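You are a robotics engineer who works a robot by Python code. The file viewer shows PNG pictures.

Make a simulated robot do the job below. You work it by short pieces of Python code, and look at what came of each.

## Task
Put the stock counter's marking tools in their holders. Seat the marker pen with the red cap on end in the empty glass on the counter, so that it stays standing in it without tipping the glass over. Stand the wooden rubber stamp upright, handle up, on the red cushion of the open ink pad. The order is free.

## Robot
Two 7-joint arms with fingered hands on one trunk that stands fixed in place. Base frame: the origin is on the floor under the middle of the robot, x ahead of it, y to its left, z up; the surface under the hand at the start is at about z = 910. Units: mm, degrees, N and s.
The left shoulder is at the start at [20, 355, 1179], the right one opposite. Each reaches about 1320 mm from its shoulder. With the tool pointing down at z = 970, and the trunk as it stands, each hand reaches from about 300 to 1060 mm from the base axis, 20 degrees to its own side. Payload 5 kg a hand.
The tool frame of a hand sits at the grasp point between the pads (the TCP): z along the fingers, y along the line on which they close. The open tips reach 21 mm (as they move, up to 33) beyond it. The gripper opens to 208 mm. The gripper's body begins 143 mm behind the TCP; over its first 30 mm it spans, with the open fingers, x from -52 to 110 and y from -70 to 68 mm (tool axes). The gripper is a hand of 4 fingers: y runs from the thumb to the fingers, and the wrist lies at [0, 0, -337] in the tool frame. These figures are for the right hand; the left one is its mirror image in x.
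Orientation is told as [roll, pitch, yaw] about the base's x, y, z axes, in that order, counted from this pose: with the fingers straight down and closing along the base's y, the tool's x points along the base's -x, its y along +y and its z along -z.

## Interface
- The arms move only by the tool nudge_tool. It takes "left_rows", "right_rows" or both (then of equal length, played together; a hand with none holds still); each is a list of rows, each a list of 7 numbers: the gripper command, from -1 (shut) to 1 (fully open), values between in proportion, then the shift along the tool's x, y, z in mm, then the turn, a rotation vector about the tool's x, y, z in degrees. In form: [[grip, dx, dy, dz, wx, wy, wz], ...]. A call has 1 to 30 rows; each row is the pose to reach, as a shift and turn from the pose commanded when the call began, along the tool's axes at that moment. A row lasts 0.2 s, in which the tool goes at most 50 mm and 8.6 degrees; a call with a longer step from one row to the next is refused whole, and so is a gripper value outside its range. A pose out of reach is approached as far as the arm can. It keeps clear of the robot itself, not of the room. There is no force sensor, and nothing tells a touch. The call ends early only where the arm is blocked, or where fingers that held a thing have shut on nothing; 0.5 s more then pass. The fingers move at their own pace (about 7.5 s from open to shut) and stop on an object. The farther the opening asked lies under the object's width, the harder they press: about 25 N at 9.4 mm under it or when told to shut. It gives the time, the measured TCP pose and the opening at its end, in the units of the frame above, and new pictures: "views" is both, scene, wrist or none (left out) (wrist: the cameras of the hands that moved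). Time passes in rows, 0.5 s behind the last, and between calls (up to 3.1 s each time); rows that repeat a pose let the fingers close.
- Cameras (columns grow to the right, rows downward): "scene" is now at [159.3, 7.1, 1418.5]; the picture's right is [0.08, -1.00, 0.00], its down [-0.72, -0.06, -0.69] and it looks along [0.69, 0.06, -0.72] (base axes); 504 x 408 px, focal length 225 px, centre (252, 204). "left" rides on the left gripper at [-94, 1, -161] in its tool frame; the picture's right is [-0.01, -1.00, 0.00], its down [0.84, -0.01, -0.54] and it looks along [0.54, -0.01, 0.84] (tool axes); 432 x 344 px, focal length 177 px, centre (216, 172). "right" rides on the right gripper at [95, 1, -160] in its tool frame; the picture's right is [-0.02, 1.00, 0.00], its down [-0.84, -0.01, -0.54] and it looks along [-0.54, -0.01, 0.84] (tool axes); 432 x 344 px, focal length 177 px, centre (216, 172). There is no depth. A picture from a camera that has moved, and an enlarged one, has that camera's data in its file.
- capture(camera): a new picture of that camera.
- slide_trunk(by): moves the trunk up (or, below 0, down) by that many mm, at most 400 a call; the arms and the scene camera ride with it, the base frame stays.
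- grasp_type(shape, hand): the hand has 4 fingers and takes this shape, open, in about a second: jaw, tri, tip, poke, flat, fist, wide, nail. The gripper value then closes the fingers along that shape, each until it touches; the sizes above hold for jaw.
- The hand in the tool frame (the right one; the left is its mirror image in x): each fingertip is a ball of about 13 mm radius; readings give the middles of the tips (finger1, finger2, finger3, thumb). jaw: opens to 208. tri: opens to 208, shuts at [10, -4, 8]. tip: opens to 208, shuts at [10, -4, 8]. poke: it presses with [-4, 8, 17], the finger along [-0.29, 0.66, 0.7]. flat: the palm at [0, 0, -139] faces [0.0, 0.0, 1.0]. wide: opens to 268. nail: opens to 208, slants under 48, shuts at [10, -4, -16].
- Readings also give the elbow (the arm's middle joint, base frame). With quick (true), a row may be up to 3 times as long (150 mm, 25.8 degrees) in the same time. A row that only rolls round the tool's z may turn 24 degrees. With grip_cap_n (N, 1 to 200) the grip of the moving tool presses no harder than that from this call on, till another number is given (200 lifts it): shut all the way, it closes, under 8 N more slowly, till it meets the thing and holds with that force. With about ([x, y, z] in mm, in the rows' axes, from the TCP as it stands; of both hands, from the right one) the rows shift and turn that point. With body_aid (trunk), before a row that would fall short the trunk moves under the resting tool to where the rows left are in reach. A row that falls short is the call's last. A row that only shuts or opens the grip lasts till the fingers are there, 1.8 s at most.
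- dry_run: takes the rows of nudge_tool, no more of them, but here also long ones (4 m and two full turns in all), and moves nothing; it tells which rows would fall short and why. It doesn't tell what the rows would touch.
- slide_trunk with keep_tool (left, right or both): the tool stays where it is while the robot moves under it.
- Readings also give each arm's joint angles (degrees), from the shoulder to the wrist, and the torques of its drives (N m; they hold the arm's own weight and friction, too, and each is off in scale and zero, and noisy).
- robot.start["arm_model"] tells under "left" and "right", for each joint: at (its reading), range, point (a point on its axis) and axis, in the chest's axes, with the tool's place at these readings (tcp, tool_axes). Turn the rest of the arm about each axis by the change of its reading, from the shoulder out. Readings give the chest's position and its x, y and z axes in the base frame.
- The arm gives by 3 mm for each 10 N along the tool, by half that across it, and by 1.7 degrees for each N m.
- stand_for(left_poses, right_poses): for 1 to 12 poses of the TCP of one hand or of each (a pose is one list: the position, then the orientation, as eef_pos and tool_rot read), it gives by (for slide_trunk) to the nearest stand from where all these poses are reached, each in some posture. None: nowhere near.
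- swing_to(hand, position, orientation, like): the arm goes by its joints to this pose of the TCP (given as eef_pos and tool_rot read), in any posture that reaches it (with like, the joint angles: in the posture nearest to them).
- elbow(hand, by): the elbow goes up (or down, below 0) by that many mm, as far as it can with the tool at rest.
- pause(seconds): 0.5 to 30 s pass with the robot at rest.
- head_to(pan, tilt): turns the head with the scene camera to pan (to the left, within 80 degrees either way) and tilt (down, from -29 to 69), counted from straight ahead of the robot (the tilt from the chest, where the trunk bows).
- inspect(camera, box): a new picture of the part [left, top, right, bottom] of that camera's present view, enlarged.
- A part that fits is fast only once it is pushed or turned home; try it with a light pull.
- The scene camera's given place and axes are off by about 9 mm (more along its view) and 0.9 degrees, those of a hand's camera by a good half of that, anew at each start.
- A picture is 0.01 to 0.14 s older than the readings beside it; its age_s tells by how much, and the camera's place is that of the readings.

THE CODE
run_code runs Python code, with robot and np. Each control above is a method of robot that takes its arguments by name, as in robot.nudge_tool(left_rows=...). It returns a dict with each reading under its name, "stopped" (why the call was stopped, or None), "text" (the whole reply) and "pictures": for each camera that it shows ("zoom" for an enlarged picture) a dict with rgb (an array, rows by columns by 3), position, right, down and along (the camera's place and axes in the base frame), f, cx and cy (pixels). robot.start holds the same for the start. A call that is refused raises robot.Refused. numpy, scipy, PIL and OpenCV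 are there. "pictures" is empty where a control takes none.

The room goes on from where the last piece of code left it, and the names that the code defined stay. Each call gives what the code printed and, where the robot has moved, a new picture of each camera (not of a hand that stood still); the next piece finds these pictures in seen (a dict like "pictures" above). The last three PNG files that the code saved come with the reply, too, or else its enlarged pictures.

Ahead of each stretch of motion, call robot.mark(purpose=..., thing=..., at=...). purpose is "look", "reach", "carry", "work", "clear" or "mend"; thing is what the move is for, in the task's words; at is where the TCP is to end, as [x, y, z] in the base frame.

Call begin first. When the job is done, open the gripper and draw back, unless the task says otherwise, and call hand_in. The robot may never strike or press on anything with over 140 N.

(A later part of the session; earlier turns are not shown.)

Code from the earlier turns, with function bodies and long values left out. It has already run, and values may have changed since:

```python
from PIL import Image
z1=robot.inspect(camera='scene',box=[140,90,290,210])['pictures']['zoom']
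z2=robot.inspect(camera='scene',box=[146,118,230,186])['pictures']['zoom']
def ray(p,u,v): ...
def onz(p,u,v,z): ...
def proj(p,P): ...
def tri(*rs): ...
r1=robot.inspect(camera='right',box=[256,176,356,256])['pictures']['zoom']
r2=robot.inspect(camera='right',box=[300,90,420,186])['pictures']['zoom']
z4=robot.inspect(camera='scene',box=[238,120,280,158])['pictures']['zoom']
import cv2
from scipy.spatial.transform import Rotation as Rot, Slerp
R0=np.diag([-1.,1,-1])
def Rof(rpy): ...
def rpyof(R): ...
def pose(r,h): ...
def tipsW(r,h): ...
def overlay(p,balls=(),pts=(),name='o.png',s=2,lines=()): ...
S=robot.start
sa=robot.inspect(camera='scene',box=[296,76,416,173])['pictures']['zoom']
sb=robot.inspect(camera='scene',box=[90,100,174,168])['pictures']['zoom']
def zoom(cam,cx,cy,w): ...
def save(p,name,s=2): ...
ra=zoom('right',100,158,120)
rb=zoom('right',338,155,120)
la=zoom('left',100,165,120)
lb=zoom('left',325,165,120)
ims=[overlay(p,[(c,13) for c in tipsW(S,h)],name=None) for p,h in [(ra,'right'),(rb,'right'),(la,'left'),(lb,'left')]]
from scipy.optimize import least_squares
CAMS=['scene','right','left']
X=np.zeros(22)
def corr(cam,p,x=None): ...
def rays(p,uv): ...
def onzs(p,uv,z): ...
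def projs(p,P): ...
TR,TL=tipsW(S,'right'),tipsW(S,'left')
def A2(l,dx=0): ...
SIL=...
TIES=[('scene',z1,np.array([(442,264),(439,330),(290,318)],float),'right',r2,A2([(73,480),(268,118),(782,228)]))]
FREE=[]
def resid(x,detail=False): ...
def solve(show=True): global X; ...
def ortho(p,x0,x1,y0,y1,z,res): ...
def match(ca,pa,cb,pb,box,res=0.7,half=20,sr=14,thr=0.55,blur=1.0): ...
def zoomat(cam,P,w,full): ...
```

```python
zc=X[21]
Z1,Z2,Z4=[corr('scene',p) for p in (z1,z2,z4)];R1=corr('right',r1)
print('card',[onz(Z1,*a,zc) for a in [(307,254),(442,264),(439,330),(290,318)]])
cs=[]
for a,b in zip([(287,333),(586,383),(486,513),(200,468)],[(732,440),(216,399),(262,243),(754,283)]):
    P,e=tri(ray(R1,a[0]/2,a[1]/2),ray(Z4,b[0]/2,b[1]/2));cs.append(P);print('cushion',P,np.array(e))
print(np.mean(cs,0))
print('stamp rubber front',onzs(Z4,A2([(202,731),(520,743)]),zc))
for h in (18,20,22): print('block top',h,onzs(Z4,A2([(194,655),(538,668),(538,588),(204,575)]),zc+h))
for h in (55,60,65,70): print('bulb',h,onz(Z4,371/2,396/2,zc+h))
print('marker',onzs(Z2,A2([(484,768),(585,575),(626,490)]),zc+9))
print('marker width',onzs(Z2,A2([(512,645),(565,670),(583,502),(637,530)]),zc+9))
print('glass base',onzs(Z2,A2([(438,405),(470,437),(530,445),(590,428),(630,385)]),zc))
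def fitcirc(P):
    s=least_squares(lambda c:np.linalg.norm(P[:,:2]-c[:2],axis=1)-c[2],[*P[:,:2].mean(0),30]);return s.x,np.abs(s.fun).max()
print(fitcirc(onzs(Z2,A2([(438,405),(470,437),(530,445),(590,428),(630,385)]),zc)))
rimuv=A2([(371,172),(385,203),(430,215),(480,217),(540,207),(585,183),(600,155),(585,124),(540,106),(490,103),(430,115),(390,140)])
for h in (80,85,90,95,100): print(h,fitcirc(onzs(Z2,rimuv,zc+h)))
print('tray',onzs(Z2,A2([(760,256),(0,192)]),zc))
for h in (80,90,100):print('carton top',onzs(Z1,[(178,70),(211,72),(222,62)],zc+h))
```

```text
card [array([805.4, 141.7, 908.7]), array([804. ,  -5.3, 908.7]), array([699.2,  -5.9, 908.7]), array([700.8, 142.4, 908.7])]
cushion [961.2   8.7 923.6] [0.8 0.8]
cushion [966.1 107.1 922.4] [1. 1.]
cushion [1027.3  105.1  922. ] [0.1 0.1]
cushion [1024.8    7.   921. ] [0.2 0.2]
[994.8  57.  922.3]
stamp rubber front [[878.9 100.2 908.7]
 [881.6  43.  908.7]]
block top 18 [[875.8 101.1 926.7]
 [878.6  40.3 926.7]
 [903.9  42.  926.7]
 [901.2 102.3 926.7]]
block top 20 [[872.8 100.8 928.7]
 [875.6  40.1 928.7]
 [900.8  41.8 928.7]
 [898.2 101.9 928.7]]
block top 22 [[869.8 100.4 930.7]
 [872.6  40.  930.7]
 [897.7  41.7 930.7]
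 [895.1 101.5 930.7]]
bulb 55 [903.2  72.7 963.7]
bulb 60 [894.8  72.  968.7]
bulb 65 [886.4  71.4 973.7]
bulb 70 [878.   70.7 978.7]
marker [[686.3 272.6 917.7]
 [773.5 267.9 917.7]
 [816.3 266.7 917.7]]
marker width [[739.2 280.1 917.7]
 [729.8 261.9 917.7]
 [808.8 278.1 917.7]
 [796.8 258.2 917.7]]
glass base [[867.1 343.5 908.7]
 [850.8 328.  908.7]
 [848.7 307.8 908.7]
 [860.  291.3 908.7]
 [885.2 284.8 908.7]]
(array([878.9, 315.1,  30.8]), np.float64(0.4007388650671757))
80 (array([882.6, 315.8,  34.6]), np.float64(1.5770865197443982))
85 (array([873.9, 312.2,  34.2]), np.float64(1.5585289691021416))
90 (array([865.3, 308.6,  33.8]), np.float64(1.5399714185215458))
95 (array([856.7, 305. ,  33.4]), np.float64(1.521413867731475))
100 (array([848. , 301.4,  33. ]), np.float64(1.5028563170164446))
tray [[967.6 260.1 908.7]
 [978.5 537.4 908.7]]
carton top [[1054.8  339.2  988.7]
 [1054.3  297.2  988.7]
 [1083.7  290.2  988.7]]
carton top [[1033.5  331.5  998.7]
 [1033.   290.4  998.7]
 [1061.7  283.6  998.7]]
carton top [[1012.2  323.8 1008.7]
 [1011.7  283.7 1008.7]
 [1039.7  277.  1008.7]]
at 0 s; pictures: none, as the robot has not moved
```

```python
LAST=S
def gw(w): return float(np.clip(w/104-1,-1,1))
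def torows(h,poses,grips,base=None):
    p,R=base if base is not None else pose(LAST,h)
    if np.isscalar(grips): grips=[grips]*len(poses)
    return [[float(g),*map(float,R.T@(P-p)),*map(float,np.degrees(Rot.from_matrix(R.T@Q).as_rotvec()))] for g,(P,Q) in zip(grips,poses)]
def dry(h,poses,g=0):
    r=robot.dry_run(**{h+'_rows':torows(h,poses,g)});print(r['text'])
def PP(p,rpy): return (np.array(p,float),Rof(rpy))
for lean in (15,20,25):
    o=[0,-lean,20]
    dry('right',[PP([850,55,1080],o),PP([890,72,978],o),PP([890,72,1020],o),PP([1005,60,1025],o),PP([1005,60,990],o)])
dry('left',[PP([770,268,1060],[0,0,-3]),PP([785,268,931],[0,0,-3]),PP([770,268,1060],[0,0,-3]),PP([890,314,1140],[0,-70,-3]),PP([890,314,1020],[0,-70,-3]),PP([890,314,1020],[0,-90,-3])])
```

```text
right hand would fall short: row 4, 5 (row 4: the arm is stretched; short by 17.0 mm and 0.0 degrees; no clear posture reaches the last pose from here; it does with the tool turned by [5.0, -14.0, 0.0] degrees about the base axes; with body_aid the robot looks for a place from which the rows are in reach)
right fingertips at the last pose, as now bent (base frame): [[941.0, 160.0, 975.0], [994.0, 179.0, 990.0], [1073.0, -39.0, 990.0], [1020.0, -59.0, 975.0]]
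every row is in reach
right fingertips at the last pose, as now bent (base frame): [[943.0, 160.0, 972.0], [994.0, 179.0, 992.0], [1073.0, -39.0, 992.0], [1022.0, -59.0, 973.0]]
every row is in reach
right fingertips at the last pose, as now bent (base frame): [[944.0, 161.0, 970.0], [994.0, 179.0, 995.0], [1073.0, -39.0, 995.0], [1023.0, -58.0, 971.0]]
left hand would fall short: row 1, 2, 3, 6 (row 1: joint 1, 2 at its end (1 is at the shoulder); short by 9.0 mm and 0.0 degrees; another posture of the arm reaches the last pose; with body_aid the robot looks for a place from which the rows are in reach)
left fingertips at the last pose, as now bent (base frame): [[905.0, 430.0, 1048.0], [905.0, 430.0, 990.0], [893.0, 196.0, 990.0], [893.0, 196.0, 1048.0]]
at 0 s; pictures: scene
```

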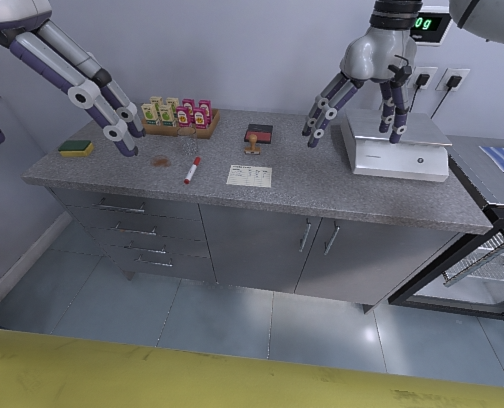

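```python
def show(r,h):
    print('t',r['time_s'],'stopped',r['stopped'])
    for k in ('eef_pos','tool_rot','width','fingertips','joint angles','joint torques','elbow'): print(' ',k,r[h+'_'+k])
robot.mark(purpose='reach',thing='wooden rubber stamp',at=[893,77,982])
LAST=robot.grasp_type(shape='tri',hand='right');print(LAST['text'])
```

```text
time_s: 0.9
left_eef_pos: [445.5, 356.2, 1215.8]
left_tool_rot: [0.0, 0.0, 11.6]
left_width: 207.9
left_shape: jaw
left_fingertips: [[-28.5, 116.5, 7.6], [29.7, 116.5, 8.2], [29.2, -117.5, 8.0], [-29.4, -117.2, 7.5]]
left_joint angles: [-9.7, 136.1, 40.4, 118.5, -39.2, 86.4, -30.5]
left_joint torques: [28.43, 19.66, 16.68, -18.09, -0.2, -0.19, 0.14]
left_elbow: [116.2, 689.9, 1551.8]
right_eef_pos: [749.0, -215.5, 1092.4]
right_tool_rot: [0.0, 0.0, 11.4]
right_width: 207.8
right_shape: tri
right_fingertips: [[29.3, 115.7, 8.7], [-28.8, 116.8, 8.7], [-29.6, -115.7, 9.0], [28.6, -117.1, 8.0]]
right_joint angles: [111.7, 29.4, -94.1, 83.2, -72.0, 98.7, 133.2]
right_joint torques: [65.95, -6.59, 33.4, -4.12, -0.22, 0.5, -0.97]
right_elbow: [450.9, -572.4, 1346.4]
trunk travel left (down, up): [-557.0, 64.0]
chest position: [-0.8, -0.3, 1179.0]
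chest axes: [[1.0, 0.0, -0.0014], [0.0, 1.0, 0.0], [0.0014, 0.0, 1.0]]
head pan, tilt: [4.6, 46.3]
at 1 s; pictures: scene
```

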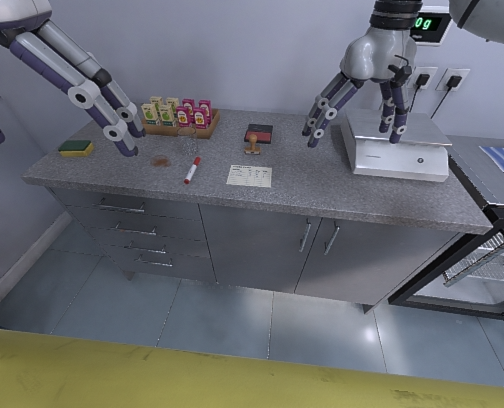

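```python
from math import comb
def ease(t): return t*t*(3-2*t)
def bez(C,t):
    C=np.array(C,float);n=len(C)-1
    return sum(comb(n,i)*t**i*(1-t)**(n-i)*C[i] for i in range(n+1))
def path(h,ctrl,Rend,n,base=None,rs=(0,1)):
    p,R=base if base is not None else pose(LAST,h)
    sl=Slerp([0,1],Rot.from_matrix([R,Rend]));out=[]
    for i in range(1,n+1):
        t=i/n;tr=np.clip((t-rs[0])/(rs[1]-rs[0]),0,1)
        out.append((bez([p,*ctrl],ease(t)),sl(ease(tr)).as_matrix()))
    return out
def go(h,poses,g,**kw):
    global LAST
    LAST=robot.nudge_tool(**{h+'_rows':torows(h,poses,g)},**kw);show(LAST,h);return LAST
Rs=Rof([0,-22,20]);bulb=np.array([890,71.7,971.5])
hov=bulb-Rs@np.array([10,-4,8+65])
ps=path('right',[[800,-20,1090],hov],Rs,22)
go('right',ps,gw(64))
```

```text
t 5.8 stopped None
  eef_pos [872.8, 68.7, 1044.7]
  tool_rot [0.0, -22.0, 19.8]
  width 63.9
  fingertips [[29.1, 45.4, 8.8], [-28.4, 45.1, 9.6], [-29.8, -44.0, 8.9], [28.5, -44.5, 8.4]]
  joint angles [106.9, 6.5, -95.2, 70.0, -88.5, 76.8, 134.8]
  joint torques [71.95, 1.86, 32.96, -3.72, -1.57, -0.42, -1.03]
  elbow [508.2, -376.9, 1321.1]
at 6 s; pictures: scene, right
```

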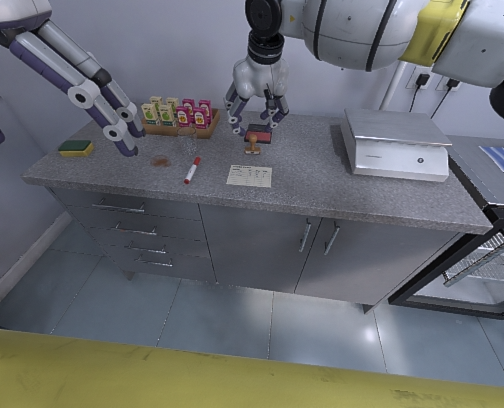

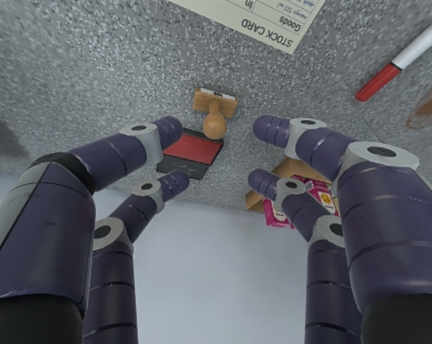

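```python
full=seen['right'];fulls=seen['scene']
ra2=zoom('right',212,135,130)
for P in [(830,160),(850,-60),(760,200)]:
    P3=[*P,X[21]]
    a=zoomat('scene',P3,84,fulls);b=zoomat('right',P3,170,full)
    m=match('scene',a,'right',b,(P[0]-130,P[0]+130,P[1]-130,P[1]+130))
    if m: TIES.append(m)
solve(False)
zc=X[21]
rb2=zoom('right',212,118,72)
rc2=zoom('right',380,70,110)
overlay(corr('right',ra2),[(c,12.7) for c in tipsW(LAST,'right')]+[(bulb,14)],cs,name='a.png',s=3)
overlay(corr('right',rb2),[(bulb,14)],[[878.9,100.2,zc],[881.6,43,zc]],name='b.png')
overlay(corr('right',rc2),[],[[686.3,272.6,917.7],[773.5,267.9,917.7],[816.3,266.7,917.7]],name='c.png')
```

```text
match 41 of 41 [-0.3  0.1] [0.2 0.1]
match 37 of 37 [ 0.8 -0.4] [0.2 0.2]
match 29 of 29 [-0.4  0.1] [0.1 0. ]
[[-4.89 10.61 -2.37 -0.64  0.03 -1.07 -0.03]
 [-1.39  3.28 15.22  0.04 -0.4  -0.03 -0.32]
 [ 2.89 -1.67 -1.1   0.18  0.18  0.   -0.01]] zc 909.4 +- 0.6 cost 22.5
at 6 s; pictures: a.png, b.png, c.png
```

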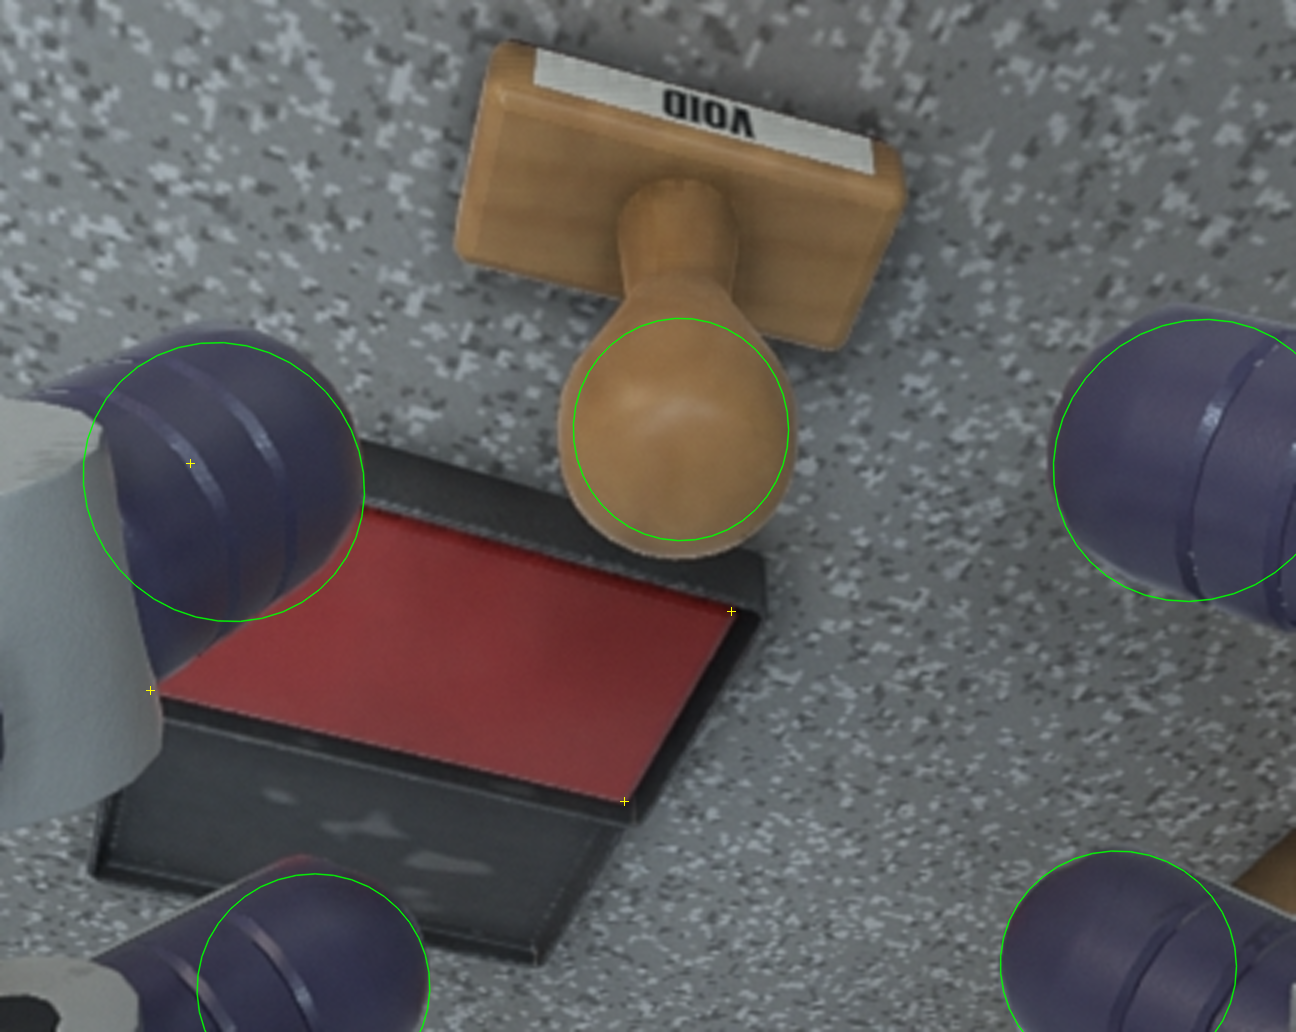

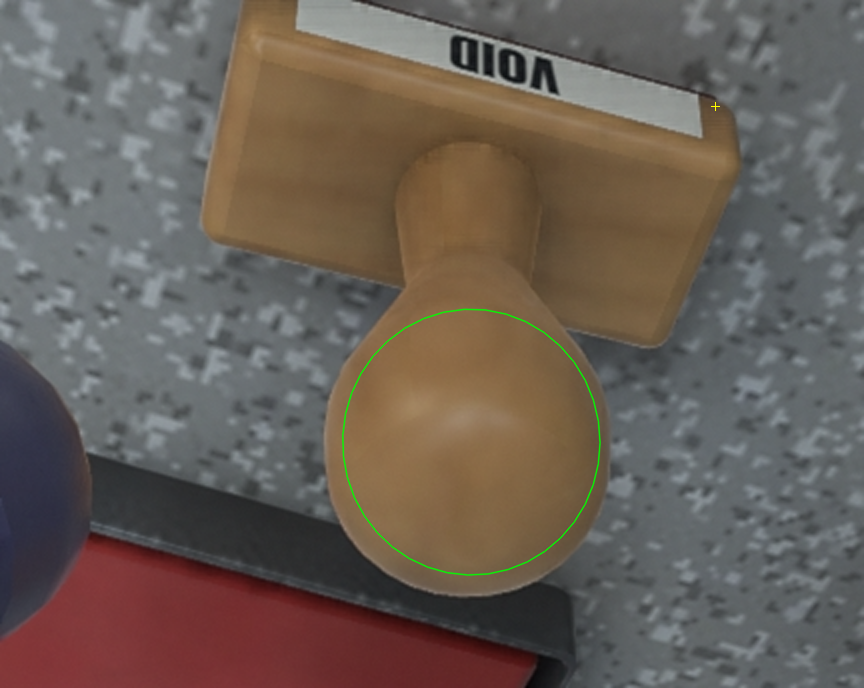

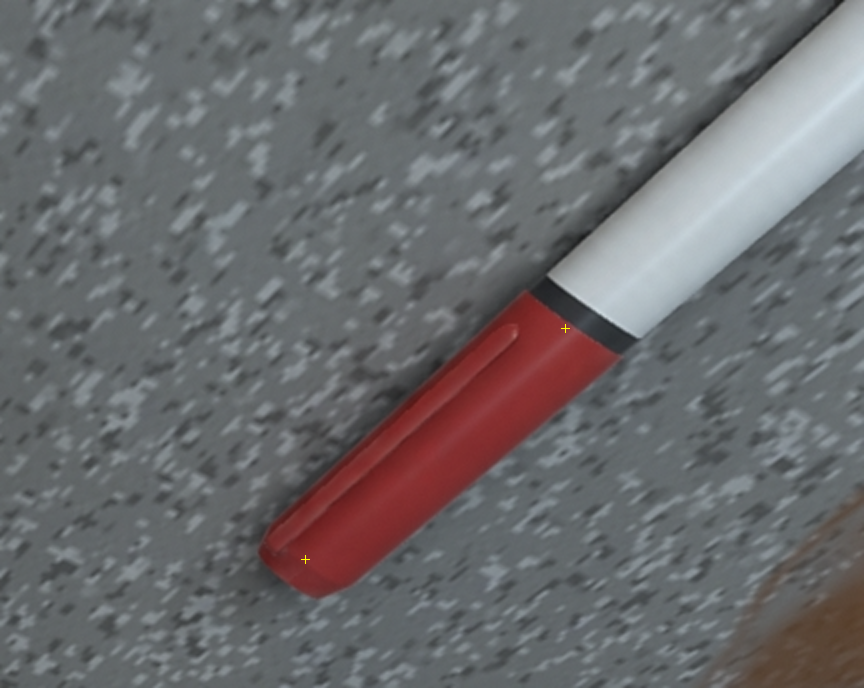

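```python
Z4=corr('scene',z4)
bulb,e=tri(ray(corr('right',rb2),467.5/2,449/2),ray(Z4,371/2,396/2));print(bulb,e)
assert np.linalg.norm(bulb-[890,71.7,971.5])<5
RA2=corr('right',ra2)
for a,b in [((733,611),(216,399)),((626,799),(262,243)),((155,688),(754,283))]:
    print('cushion',tri(ray(RA2,a[0]/3,a[1]/3),ray(Z4,b[0]/2,b[1]/2)))
print('block top',onzs(RA2,np.array([(487,88),(908,194),(840,354),(452,260)])/3,zc+18).mean(0))
```

```text
[891.   71.6 971.3] [np.float64(0.024461423314088106), np.float64(0.02446142331416393)]
cushion (array([963.6, 106.8, 925.2]), [np.float64(0.3038592185155767), np.float64(0.3038592185153777)])
cushion (array([1023.6,  104.6,  924.6]), [np.float64(0.07341644219604579), np.float64(0.07341644219600972)])
cushion (array([1020.7,    7.5,  923.8]), [np.float64(0.5747214830533101), np.float64(0.5747214830533615)])
block top [890.4  71.1 927.4]
at 6 s; pictures: none, as the robot has not moved
```

```python
bulb=np.array([890.6,71.4,971.0])
gp=np.array([29.2,0.4,8.6])
Gs=bulb-Rs@gp;print(Gs)
robot.mark(purpose='reach',thing='wooden rubber stamp',at=list(map(float,Gs)))
ps=path('right',[Gs-Rs[:,2]*35,Gs],Rs,8)
go('right',ps,gw(46))
p,R=pose(LAST,'right');t=np.array(LAST['right_fingertips']);mid=p+R@((t[0]+t[3])/2);print('err',mid-bulb)
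q=zoom('right',216,140,130);overlay(corr('right',q),[(c,12.7) for c in tipsW(LAST,'right')]+[(bulb,15.3)],name='a.png')
if np.linalg.norm(mid-bulb)<2.5:
    LAST=robot.nudge_tool(right_rows=[[-1,0,0,0,0,0,0]],grip_cap_n=12);show(LAST,'right')
    q=zoom('right',216,140,130);overlay(corr('right',q),[(c,12.7) for c in tipsW(LAST,'right')]+[(bulb,15.3)],name='b.png')
    save(zoom('scene',255,135,84),'c.png')
```

```text
[913.2  79.2 989.9]
t 7.6 stopped None
  eef_pos [912.2, 79.5, 988.7]
  tool_rot [0.0, -22.0, 20.3]
  width 46.1
  fingertips [[29.3, 35.4, 7.9], [-28.8, 35.1, 8.4], [-29.4, -35.0, 8.5], [29.3, -35.7, 7.7]]
  joint angles [102.7, 3.4, -96.6, 62.9, -90.3, 73.6, 130.5]
  joint torques [75.46, 2.37, 32.25, -3.11, -1.61, -0.49, -0.87]
  elbow [520.4, -347.1, 1286.8]
err [-1.1 -0.5 -0.5]
t 9.9 stopped None
  eef_pos [911.9, 79.5, 988.9]
  tool_rot [-0.1, -22.2, 20.2]
  width 17.7
  fingertips [[29.4, 25.5, 7.8], [-28.8, 11.5, 6.9], [-28.9, -10.0, 7.9], [28.7, -26.3, 8.2]]
  joint angles [102.8, 3.4, -96.6, 63.1, -90.4, 73.5, 130.7]
  joint torques [75.8, 2.46, 31.49, -2.13, -1.58, -0.49, -1.11]
  elbow [518.2, -349.2, 1286.9]
at 10 s; pictures: scene, right, a.png, b.png, c.png
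```

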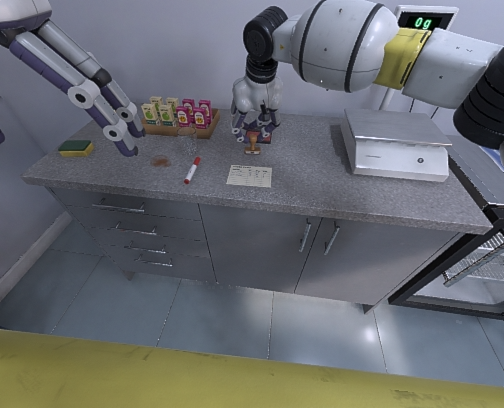

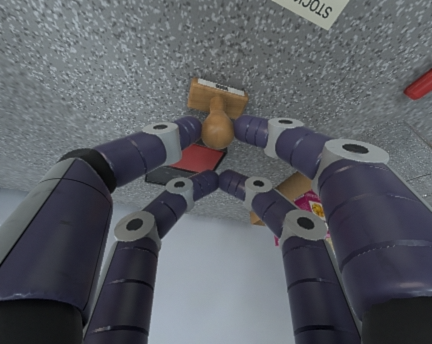

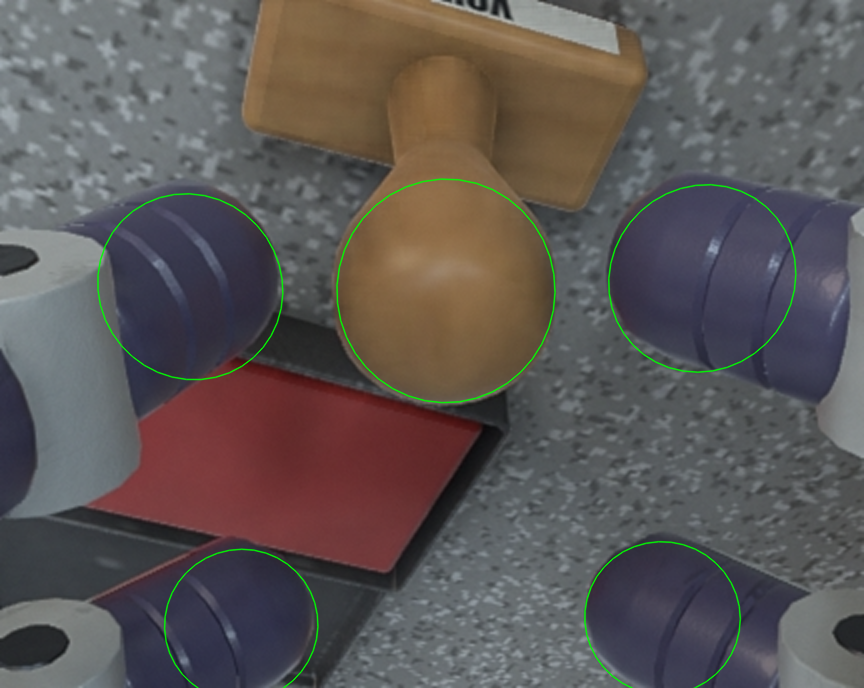

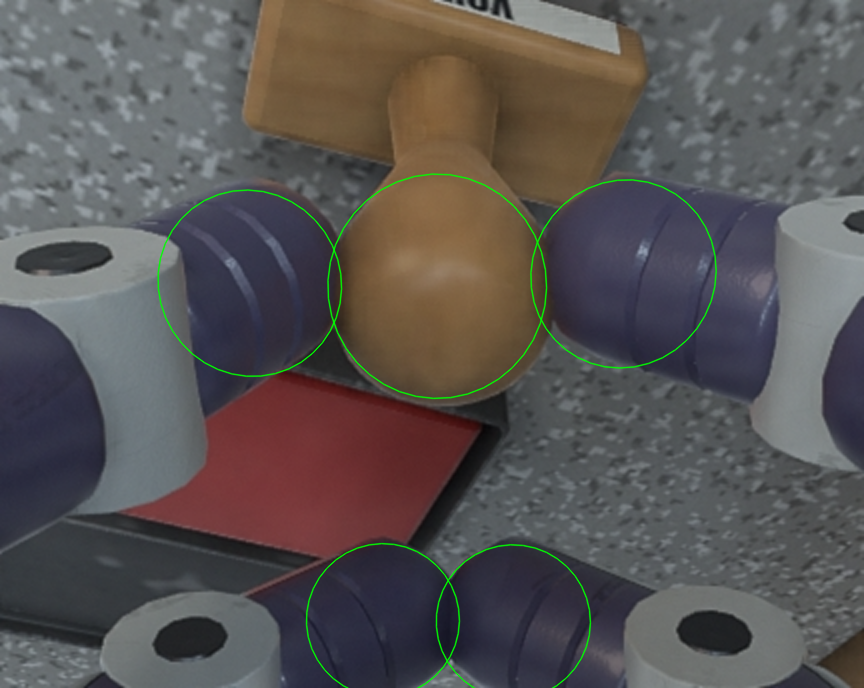

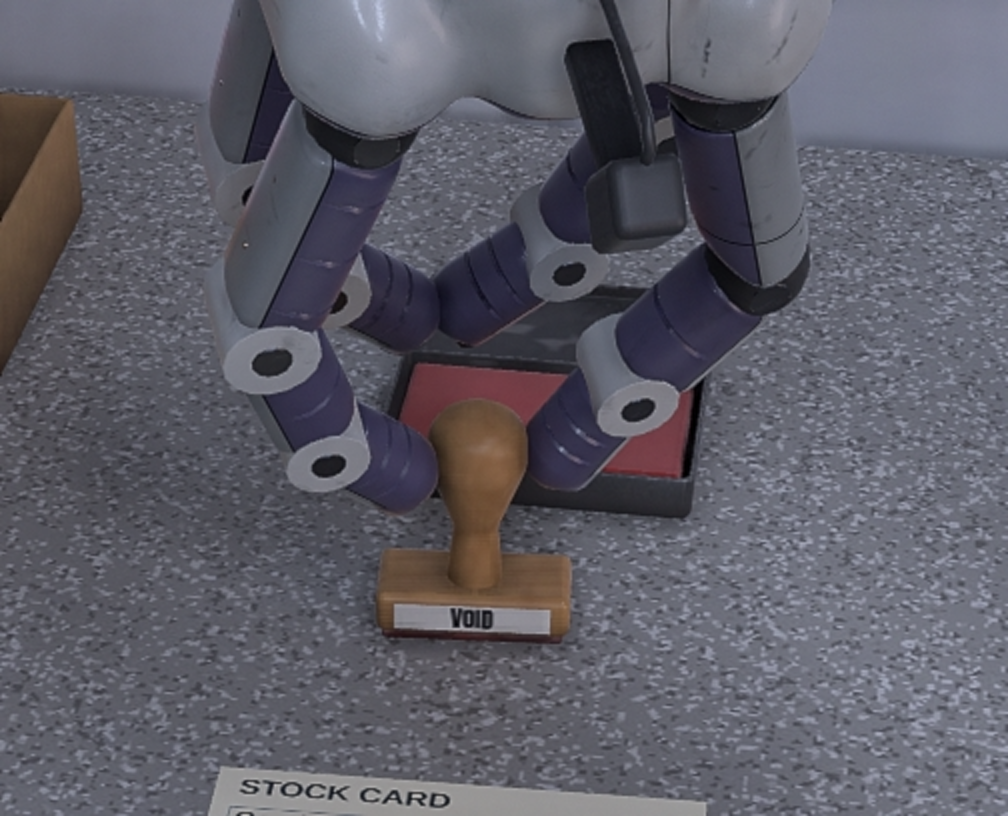

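```python
qgrip=q
pg,Rg=pose(LAST,'right')
foot=np.array([890.6,71.3,zc]);foot_t=Rg.T@(foot-pg)
cush=np.array([992,57,924.3])
Rp=Rot.from_euler('z',-4.8,degrees=True).as_matrix()@Rg
Pp=cush-Rp@foot_t;print(Pp)
robot.mark(purpose='carry',thing='wooden rubber stamp',at=list(map(float,Pp)))
ps=path('right',[pg+[0,0,55],Pp+[-10,0,45],Pp+[0,0,10]],Rp,14,rs=(0.2,0.9))
for P,Q in ps: print(P+Q@foot_t)
d=robot.dry_run(right_rows=torows('right',ps,-1));print(d['text'])
if 'every row is in reach' in d['text']:
    go('right',ps,-1)
    q=zoom('right',216,140,130);save(q,'a.png')
    qs=zoom('scene',258,130,60);save(qs,'b.png')
```

```text
[1013.9   63.4 1003.8]
[890.7  71.3 911.7]
[891.4  71.2 918. ]
[894.2  70.7 926.8]
[900.1  69.7 936.2]
[909.7  68.2 944.9]
[922.6  66.2 951.7]
[937.6  64.  955.6]
[952.9  61.7 956.4]
[966.8  59.8 954.5]
[977.8  58.3 950.3]
[985.4  57.5 945. ]
[989.6  57.1 939.7]
[991.5  57.  935.8]
[992.   57.  934.3]
every row is in reach
right fingertips at the last pose, as now bent (base frame): [[984.0, 82.0, 995.0], [1039.0, 82.0, 1018.0], [1045.0, 62.0, 1017.0], [998.0, 32.0, 995.0]]
t 13.2 stopped None
  eef_pos [1013.8, 62.8, 1014.9]
  tool_rot [0.0, -22.4, 15.5]
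  width 19.0
  fingertips [[28.6, 25.2, 7.9], [-29.5, 10.2, 6.9], [-29.2, -9.7, 7.3], [28.7, -26.3, 8.2]]
  joint angles [101.1, -8.0, -95.0, 32.4, -88.1, 75.5, 115.8]
  joint torques [80.49, 2.41, 22.72, -1.53, -1.14, -0.85, -1.02]
  elbow [511.3, -248.4, 1271.2]
at 13 s; pictures: scene, right, a.png, b.png
```

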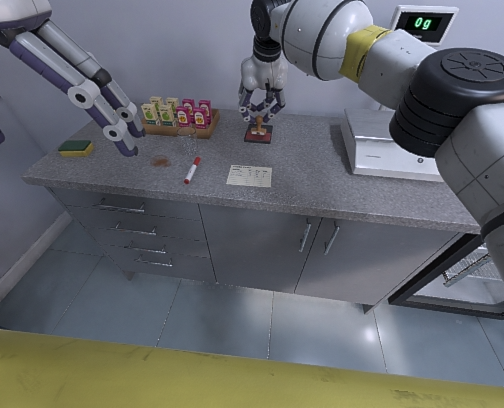

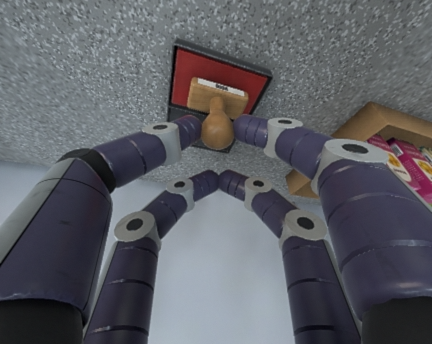

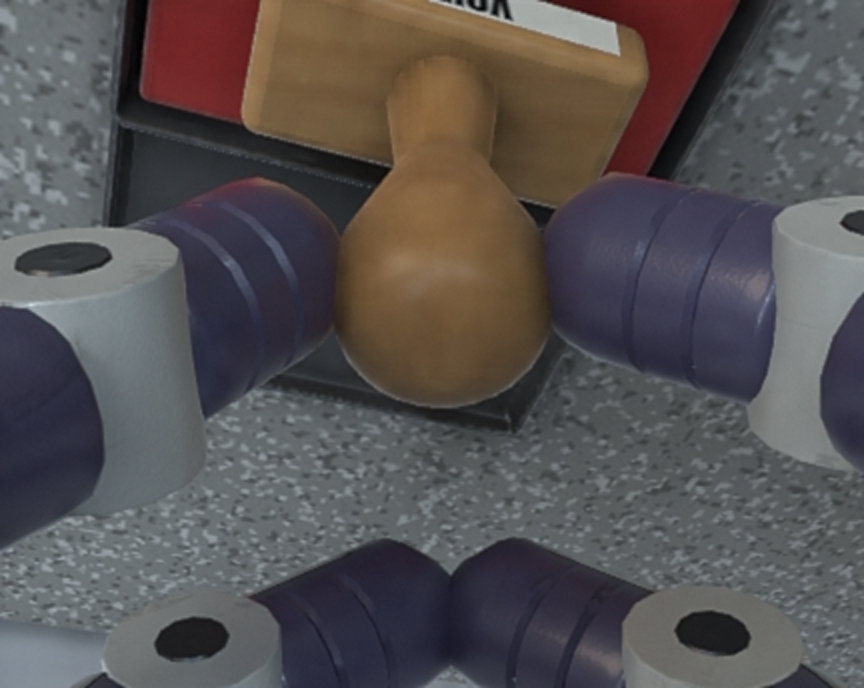

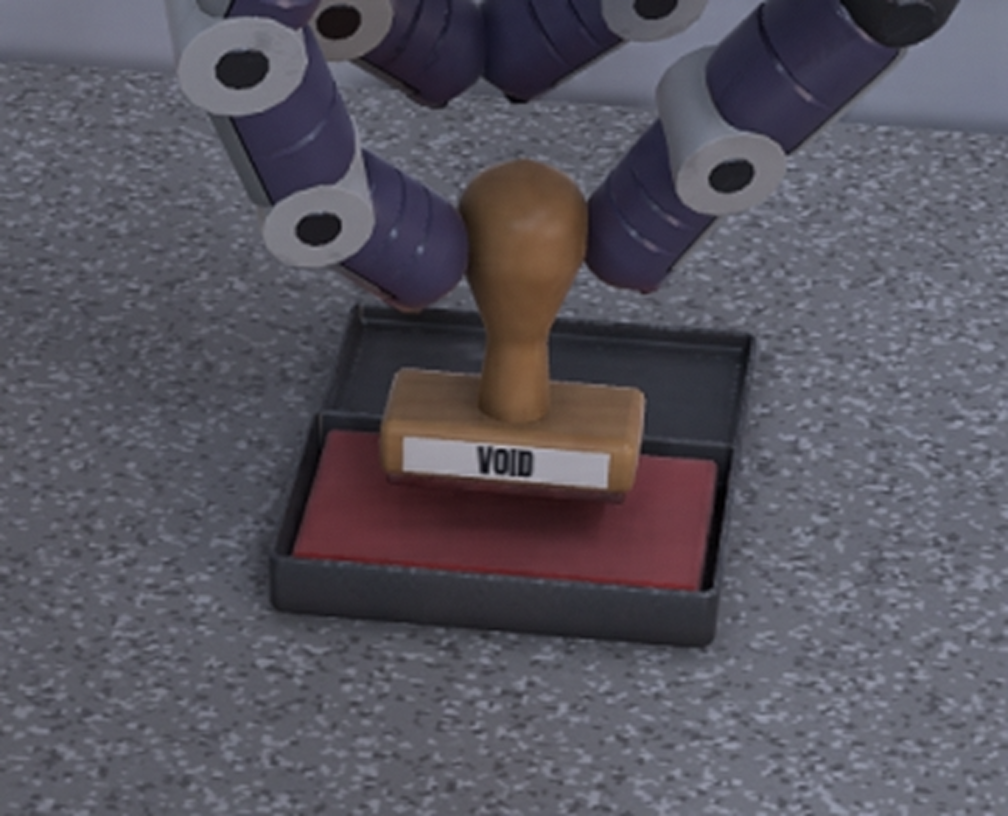

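```python
p,R=pose(LAST,'right');f=p+R@foot_t;print(f)
tgt=p+(cush-f)+[0,0,-0.8]
go('right',path('right',[tgt],R,5),-1)
p,R=pose(LAST,'right');print('foot',p+R@foot_t)
q=zoom('right',216,140,130);save(q,'a.png')
qs=zoom('scene',258,130,60);save(qs,'b.png')
```

```text
[992.1  56.6 935.3]
t 14.6 stopped None
  eef_pos [1014.4, 61.6, 1002.2]
  tool_rot [0.2, -22.2, 15.5]
  width 19.0
  fingertips [[28.6, 25.2, 7.9], [-29.5, 10.2, 6.9], [-29.2, -9.7, 7.3], [28.7, -26.3, 8.2]]
  joint angles [100.4, -7.9, -95.2, 32.8, -88.4, 74.9, 116.1]
  joint torques [79.64, 1.44, 21.01, -1.68, -1.03, -0.76, -1.03]
  elbow [515.4, -247.0, 1264.6]
foot [992.4  55.5 922.7]
at 15 s; pictures: scene, right, a.png, b.png
```

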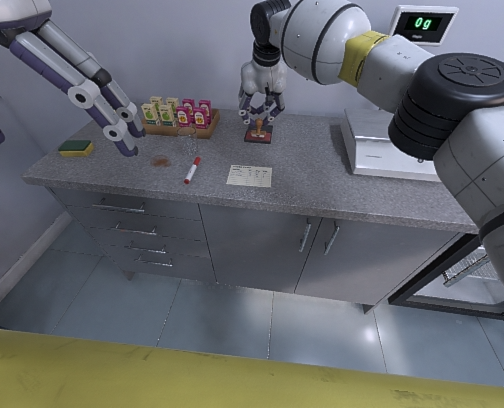

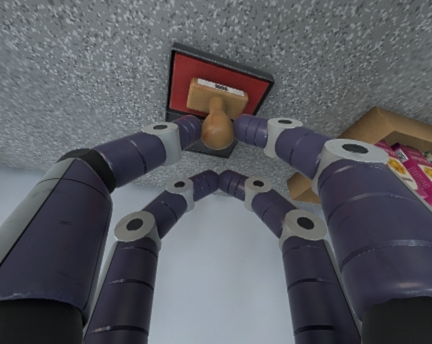

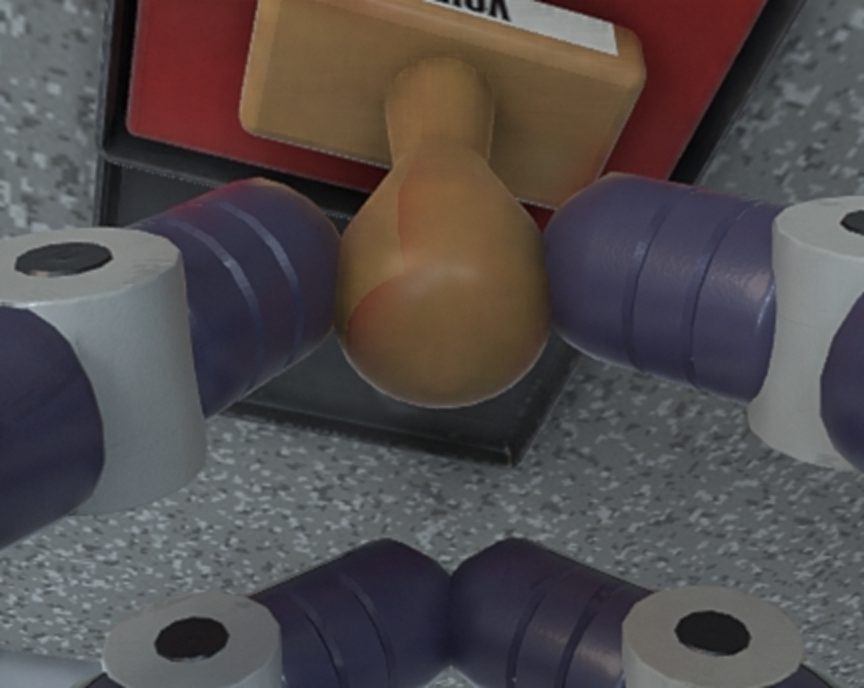

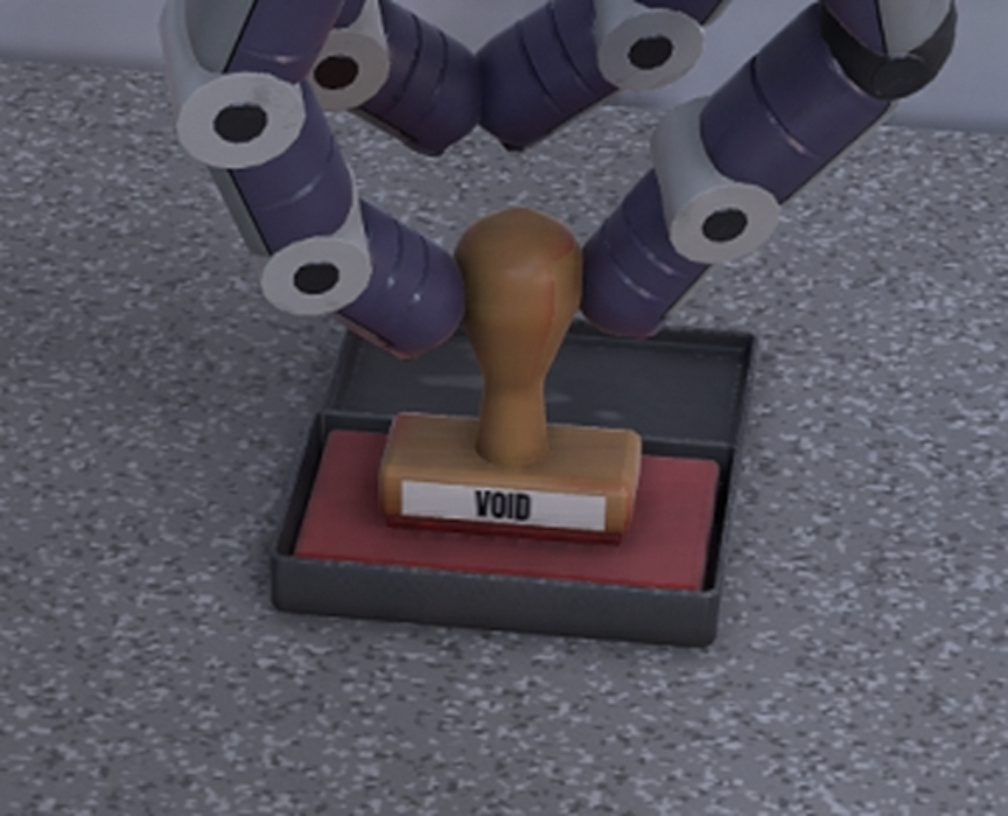

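```python
p,R=pose(LAST,'right');end=np.array([860,-10,1190.])
robot.mark(purpose='clear',thing='wooden rubber stamp',at=list(end))
ps=[(p,R)]+path('right',[p-R[:,2]*110,end],R,12)
go('right',ps,[gw(52)]*13)
qs=zoom('scene',258,130,60);save(qs,'a.png')
```

```text
t 18.5 stopped None
  eef_pos [858.4, -5.0, 1190.3]
  tool_rot [0.0, -22.1, 15.2]
  width 52.7
  fingertips [[29.7, 38.9, 8.2], [-29.1, 39.1, 7.8], [-28.8, -37.3, 10.0], [29.3, -39.1, 8.2]]
  joint angles [115.2, 11.5, -91.5, 69.8, -83.3, 85.6, 133.9]
  joint torques [70.05, 2.62, 31.72, -5.21, -1.64, -0.41, -1.01]
  elbow [480.5, -422.5, 1392.3]
at 18 s; pictures: scene, right, a.png
```

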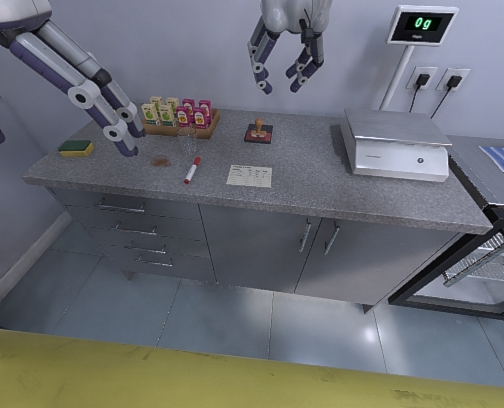

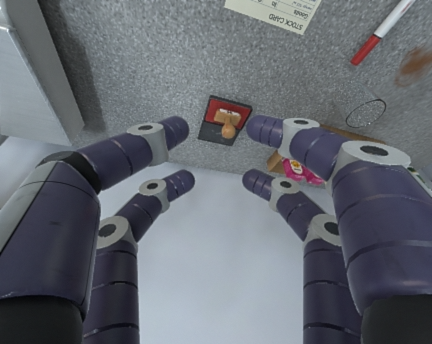

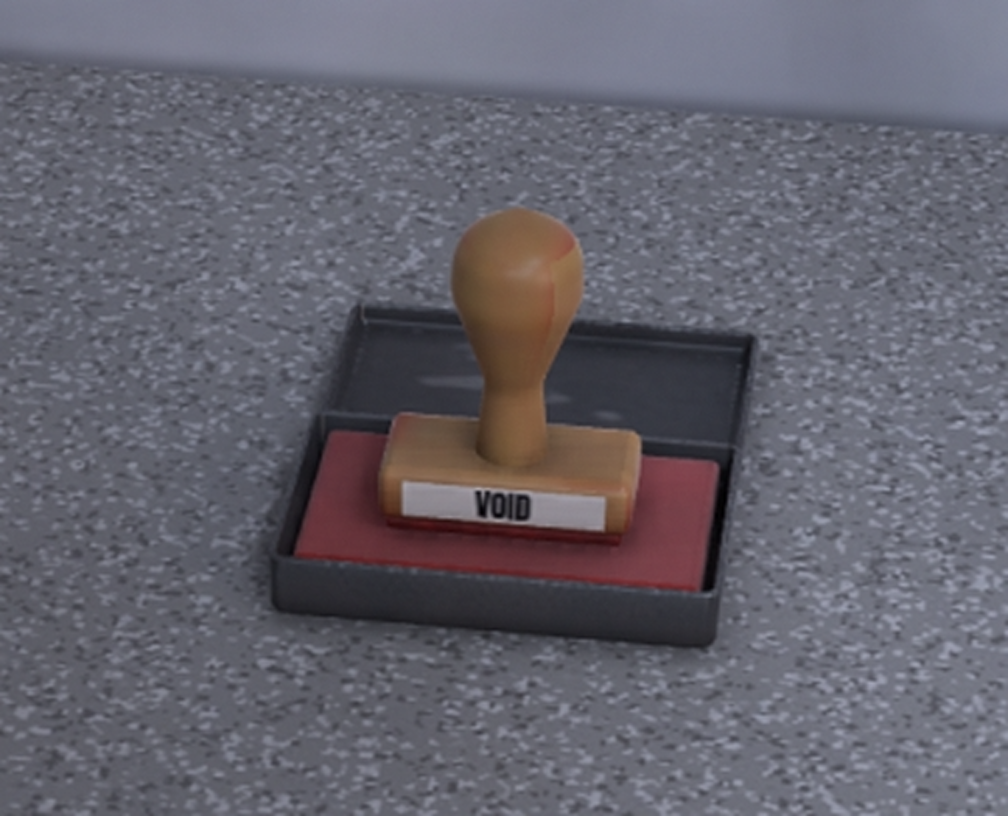

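```python
full=seen['right'];fulls=seen['scene']
for P in [(830,180),(850,-60),(790,340)]:
    P3=[*P,X[21]]
    a=zoomat('scene',P3,84,fulls);b=zoomat('right',P3,120,full)
    m=match('scene',a,'right',b,(P[0]-130,P[0]+130,P[1]-130,P[1]+130))
    if m: TIES.append(m)
solve(False);zc=X[21]
rg=zoom('right',360,102,80);rm=zoom('right',385,35,90);sg=zoom('scene',188,141,42)
def circ(c,r): return np.array([[c[0]+r*np.cos(t),c[1]+r*np.sin(t),c[2]] for t in np.linspace(0,2*np.pi,50)])
GL=[circ([878,314.3,zc+82],34.5),circ([878,314.3,zc],31)]
overlay(corr('right',rg),lines=GL,name='a.png');overlay(corr('scene',sg),name='b.png')
overlay(corr('right',rm),pts=[[686.3,272.6,917.7],[773.5,267.9,917.7],[816.3,266.7,917.7]],name='c.png')
```

```text
match 55 of 55 [-0.2 -0.6] [0.1 0.1]
match 47 of 47 [ 0.3 -0.6] [0.1 0.1]
match 40 of 41 [-0.4 -0.9] [0.2 0.2]
[[-5.73 10.63 -1.97 -0.62  0.1  -1.06  0.01]
 [-1.67  3.12 14.99  0.03 -0.37  0.02 -0.22]
 [ 2.89 -1.67 -1.1   0.18  0.18  0.   -0.01]] zc 909.5 +- 0.5 cost 26.3
at 18 s; pictures: a.png, b.png, c.png
```

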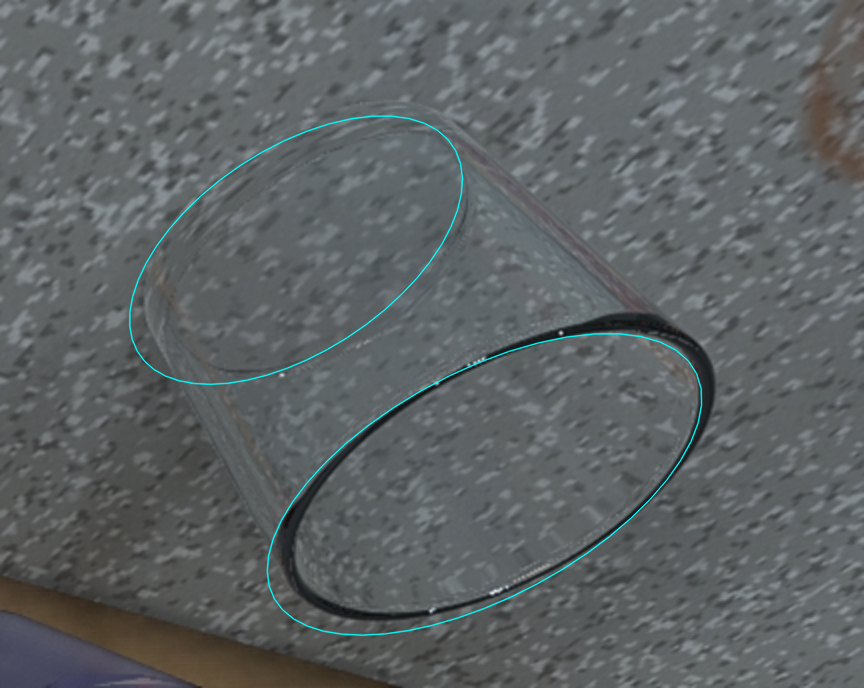

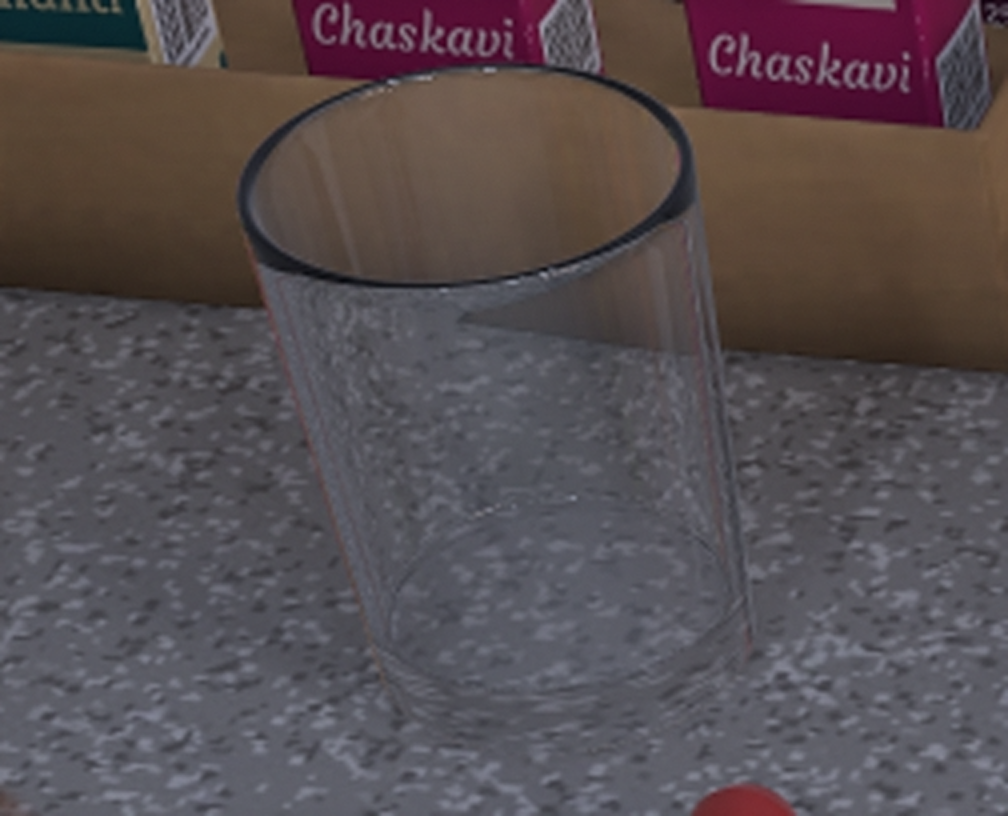

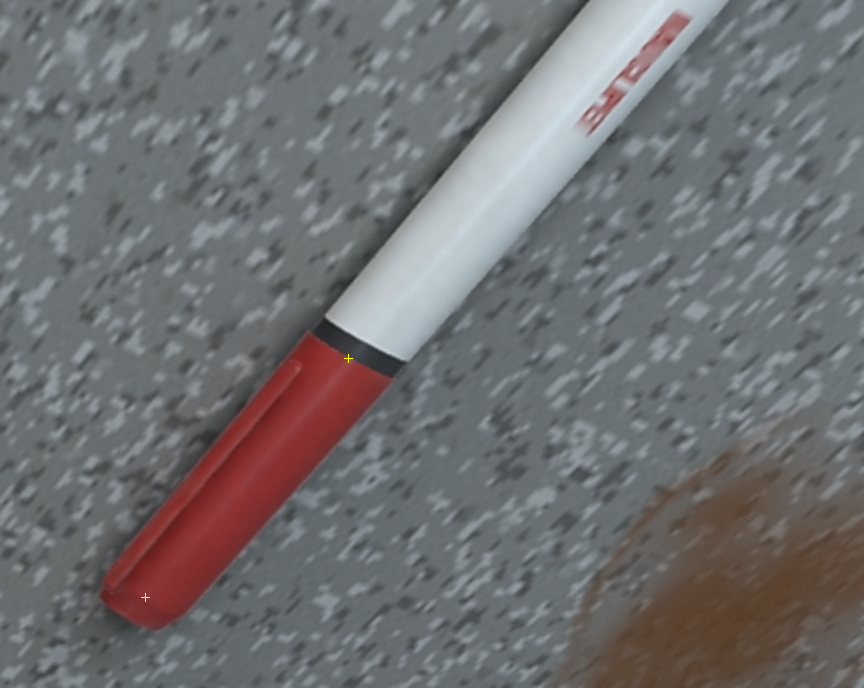

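```python
RG,RM,SG,Z2=corr('right',rg),corr('right',rm),corr('scene',sg),corr('scene',z2)
u1=A2([(286,555),(300,590),(350,613),(420,613),(500,591),(600,536),(680,458),(708,390),(690,342),(640,323),(560,334),(470,367),(380,420),(312,490)])
u2=A2([(243,205),(262,250),(330,277),(430,287),(540,275),(630,240),(680,200),(686,155),(650,104),(580,74),(490,68),(400,79),(310,112),(260,158)])
f=lambda c:np.r_[np.linalg.norm(onzs(RG,u1,c[2])[:,:2]-c[:2],axis=1)-c[3],np.linalg.norm(onzs(SG,u2,c[2])[:,:2]-c[:2],axis=1)-c[3]]
s=least_squares(f,[878,314,991,33]);print('rim',s.x,np.abs(s.fun).max());rim=s.x
u3=A2([(388,620),(420,555),(490,510),(570,497),(660,512),(715,555),(730,600),(680,655),(600,685),(520,692),(430,672)])
for h in (4,6,8,10): print(h,fitcirc(onzs(SG,u3,zc+h)))
# marker as a cylinder
E=[(RM,A2([(586,2),(460,155),(326,317),(726,3),(570,181),(408,361)]),0),(RM,A2([(310,333),(200,466),(392,379),(290,497),(188,612)]),1),
(Z2,A2([(471,730),(513,645),(556,562),(526,756),(567,670),(608,588)]),0),(Z2,A2([(558,553),(583,506),(613,580)]),1)]
def f(c):
    A=np.array([690,c[0],c[2]]);B=np.array([820,c[1],c[3]]);ax=(B-A)/np.linalg.norm(B-A);r=[]
    for p,uv,k in E:
        o,d=rays(p,uv);n=np.cross(d,ax);n/=np.linalg.norm(n,axis=1)[:,None]
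        r+=list(np.abs(n@(A-o))-c[4+k])
    return r
s=least_squares(f,[272,266,919,919,9,10]);print('marker',s.x,np.abs(s.fun).max())
print('tail',onz(Z2,484/2,771/2,s.x[2]),'cap end',onz(RM,130/2,613/2,s.x[3]),onz(corr('right',rc2),290/2,573/2,s.x[3]))
```

```text
rim [873.8 311.8 993.8  32.8] 1.2732201806758283
4 (array([884.2, 316.1,  27.9]), np.float64(1.4820806075494701))
6 (array([881.3, 314.9,  27.7]), np.float64(1.4761424530789355))
8 (array([878.3, 313.7,  27.6]), np.float64(1.4702042988616064))
10 (array([875.4, 312.4,  27.5]), np.float64(1.4642661449384669))
marker [273.  267.1 915.3 917.2   8.4   8.6] 0.38894575797792186
tail [688.2 273.2 915.3] cap end [819.7 266.9 917.2] [819.4 267.4 917.2]
at 18 s; pictures: none, as the robot has not moved
```

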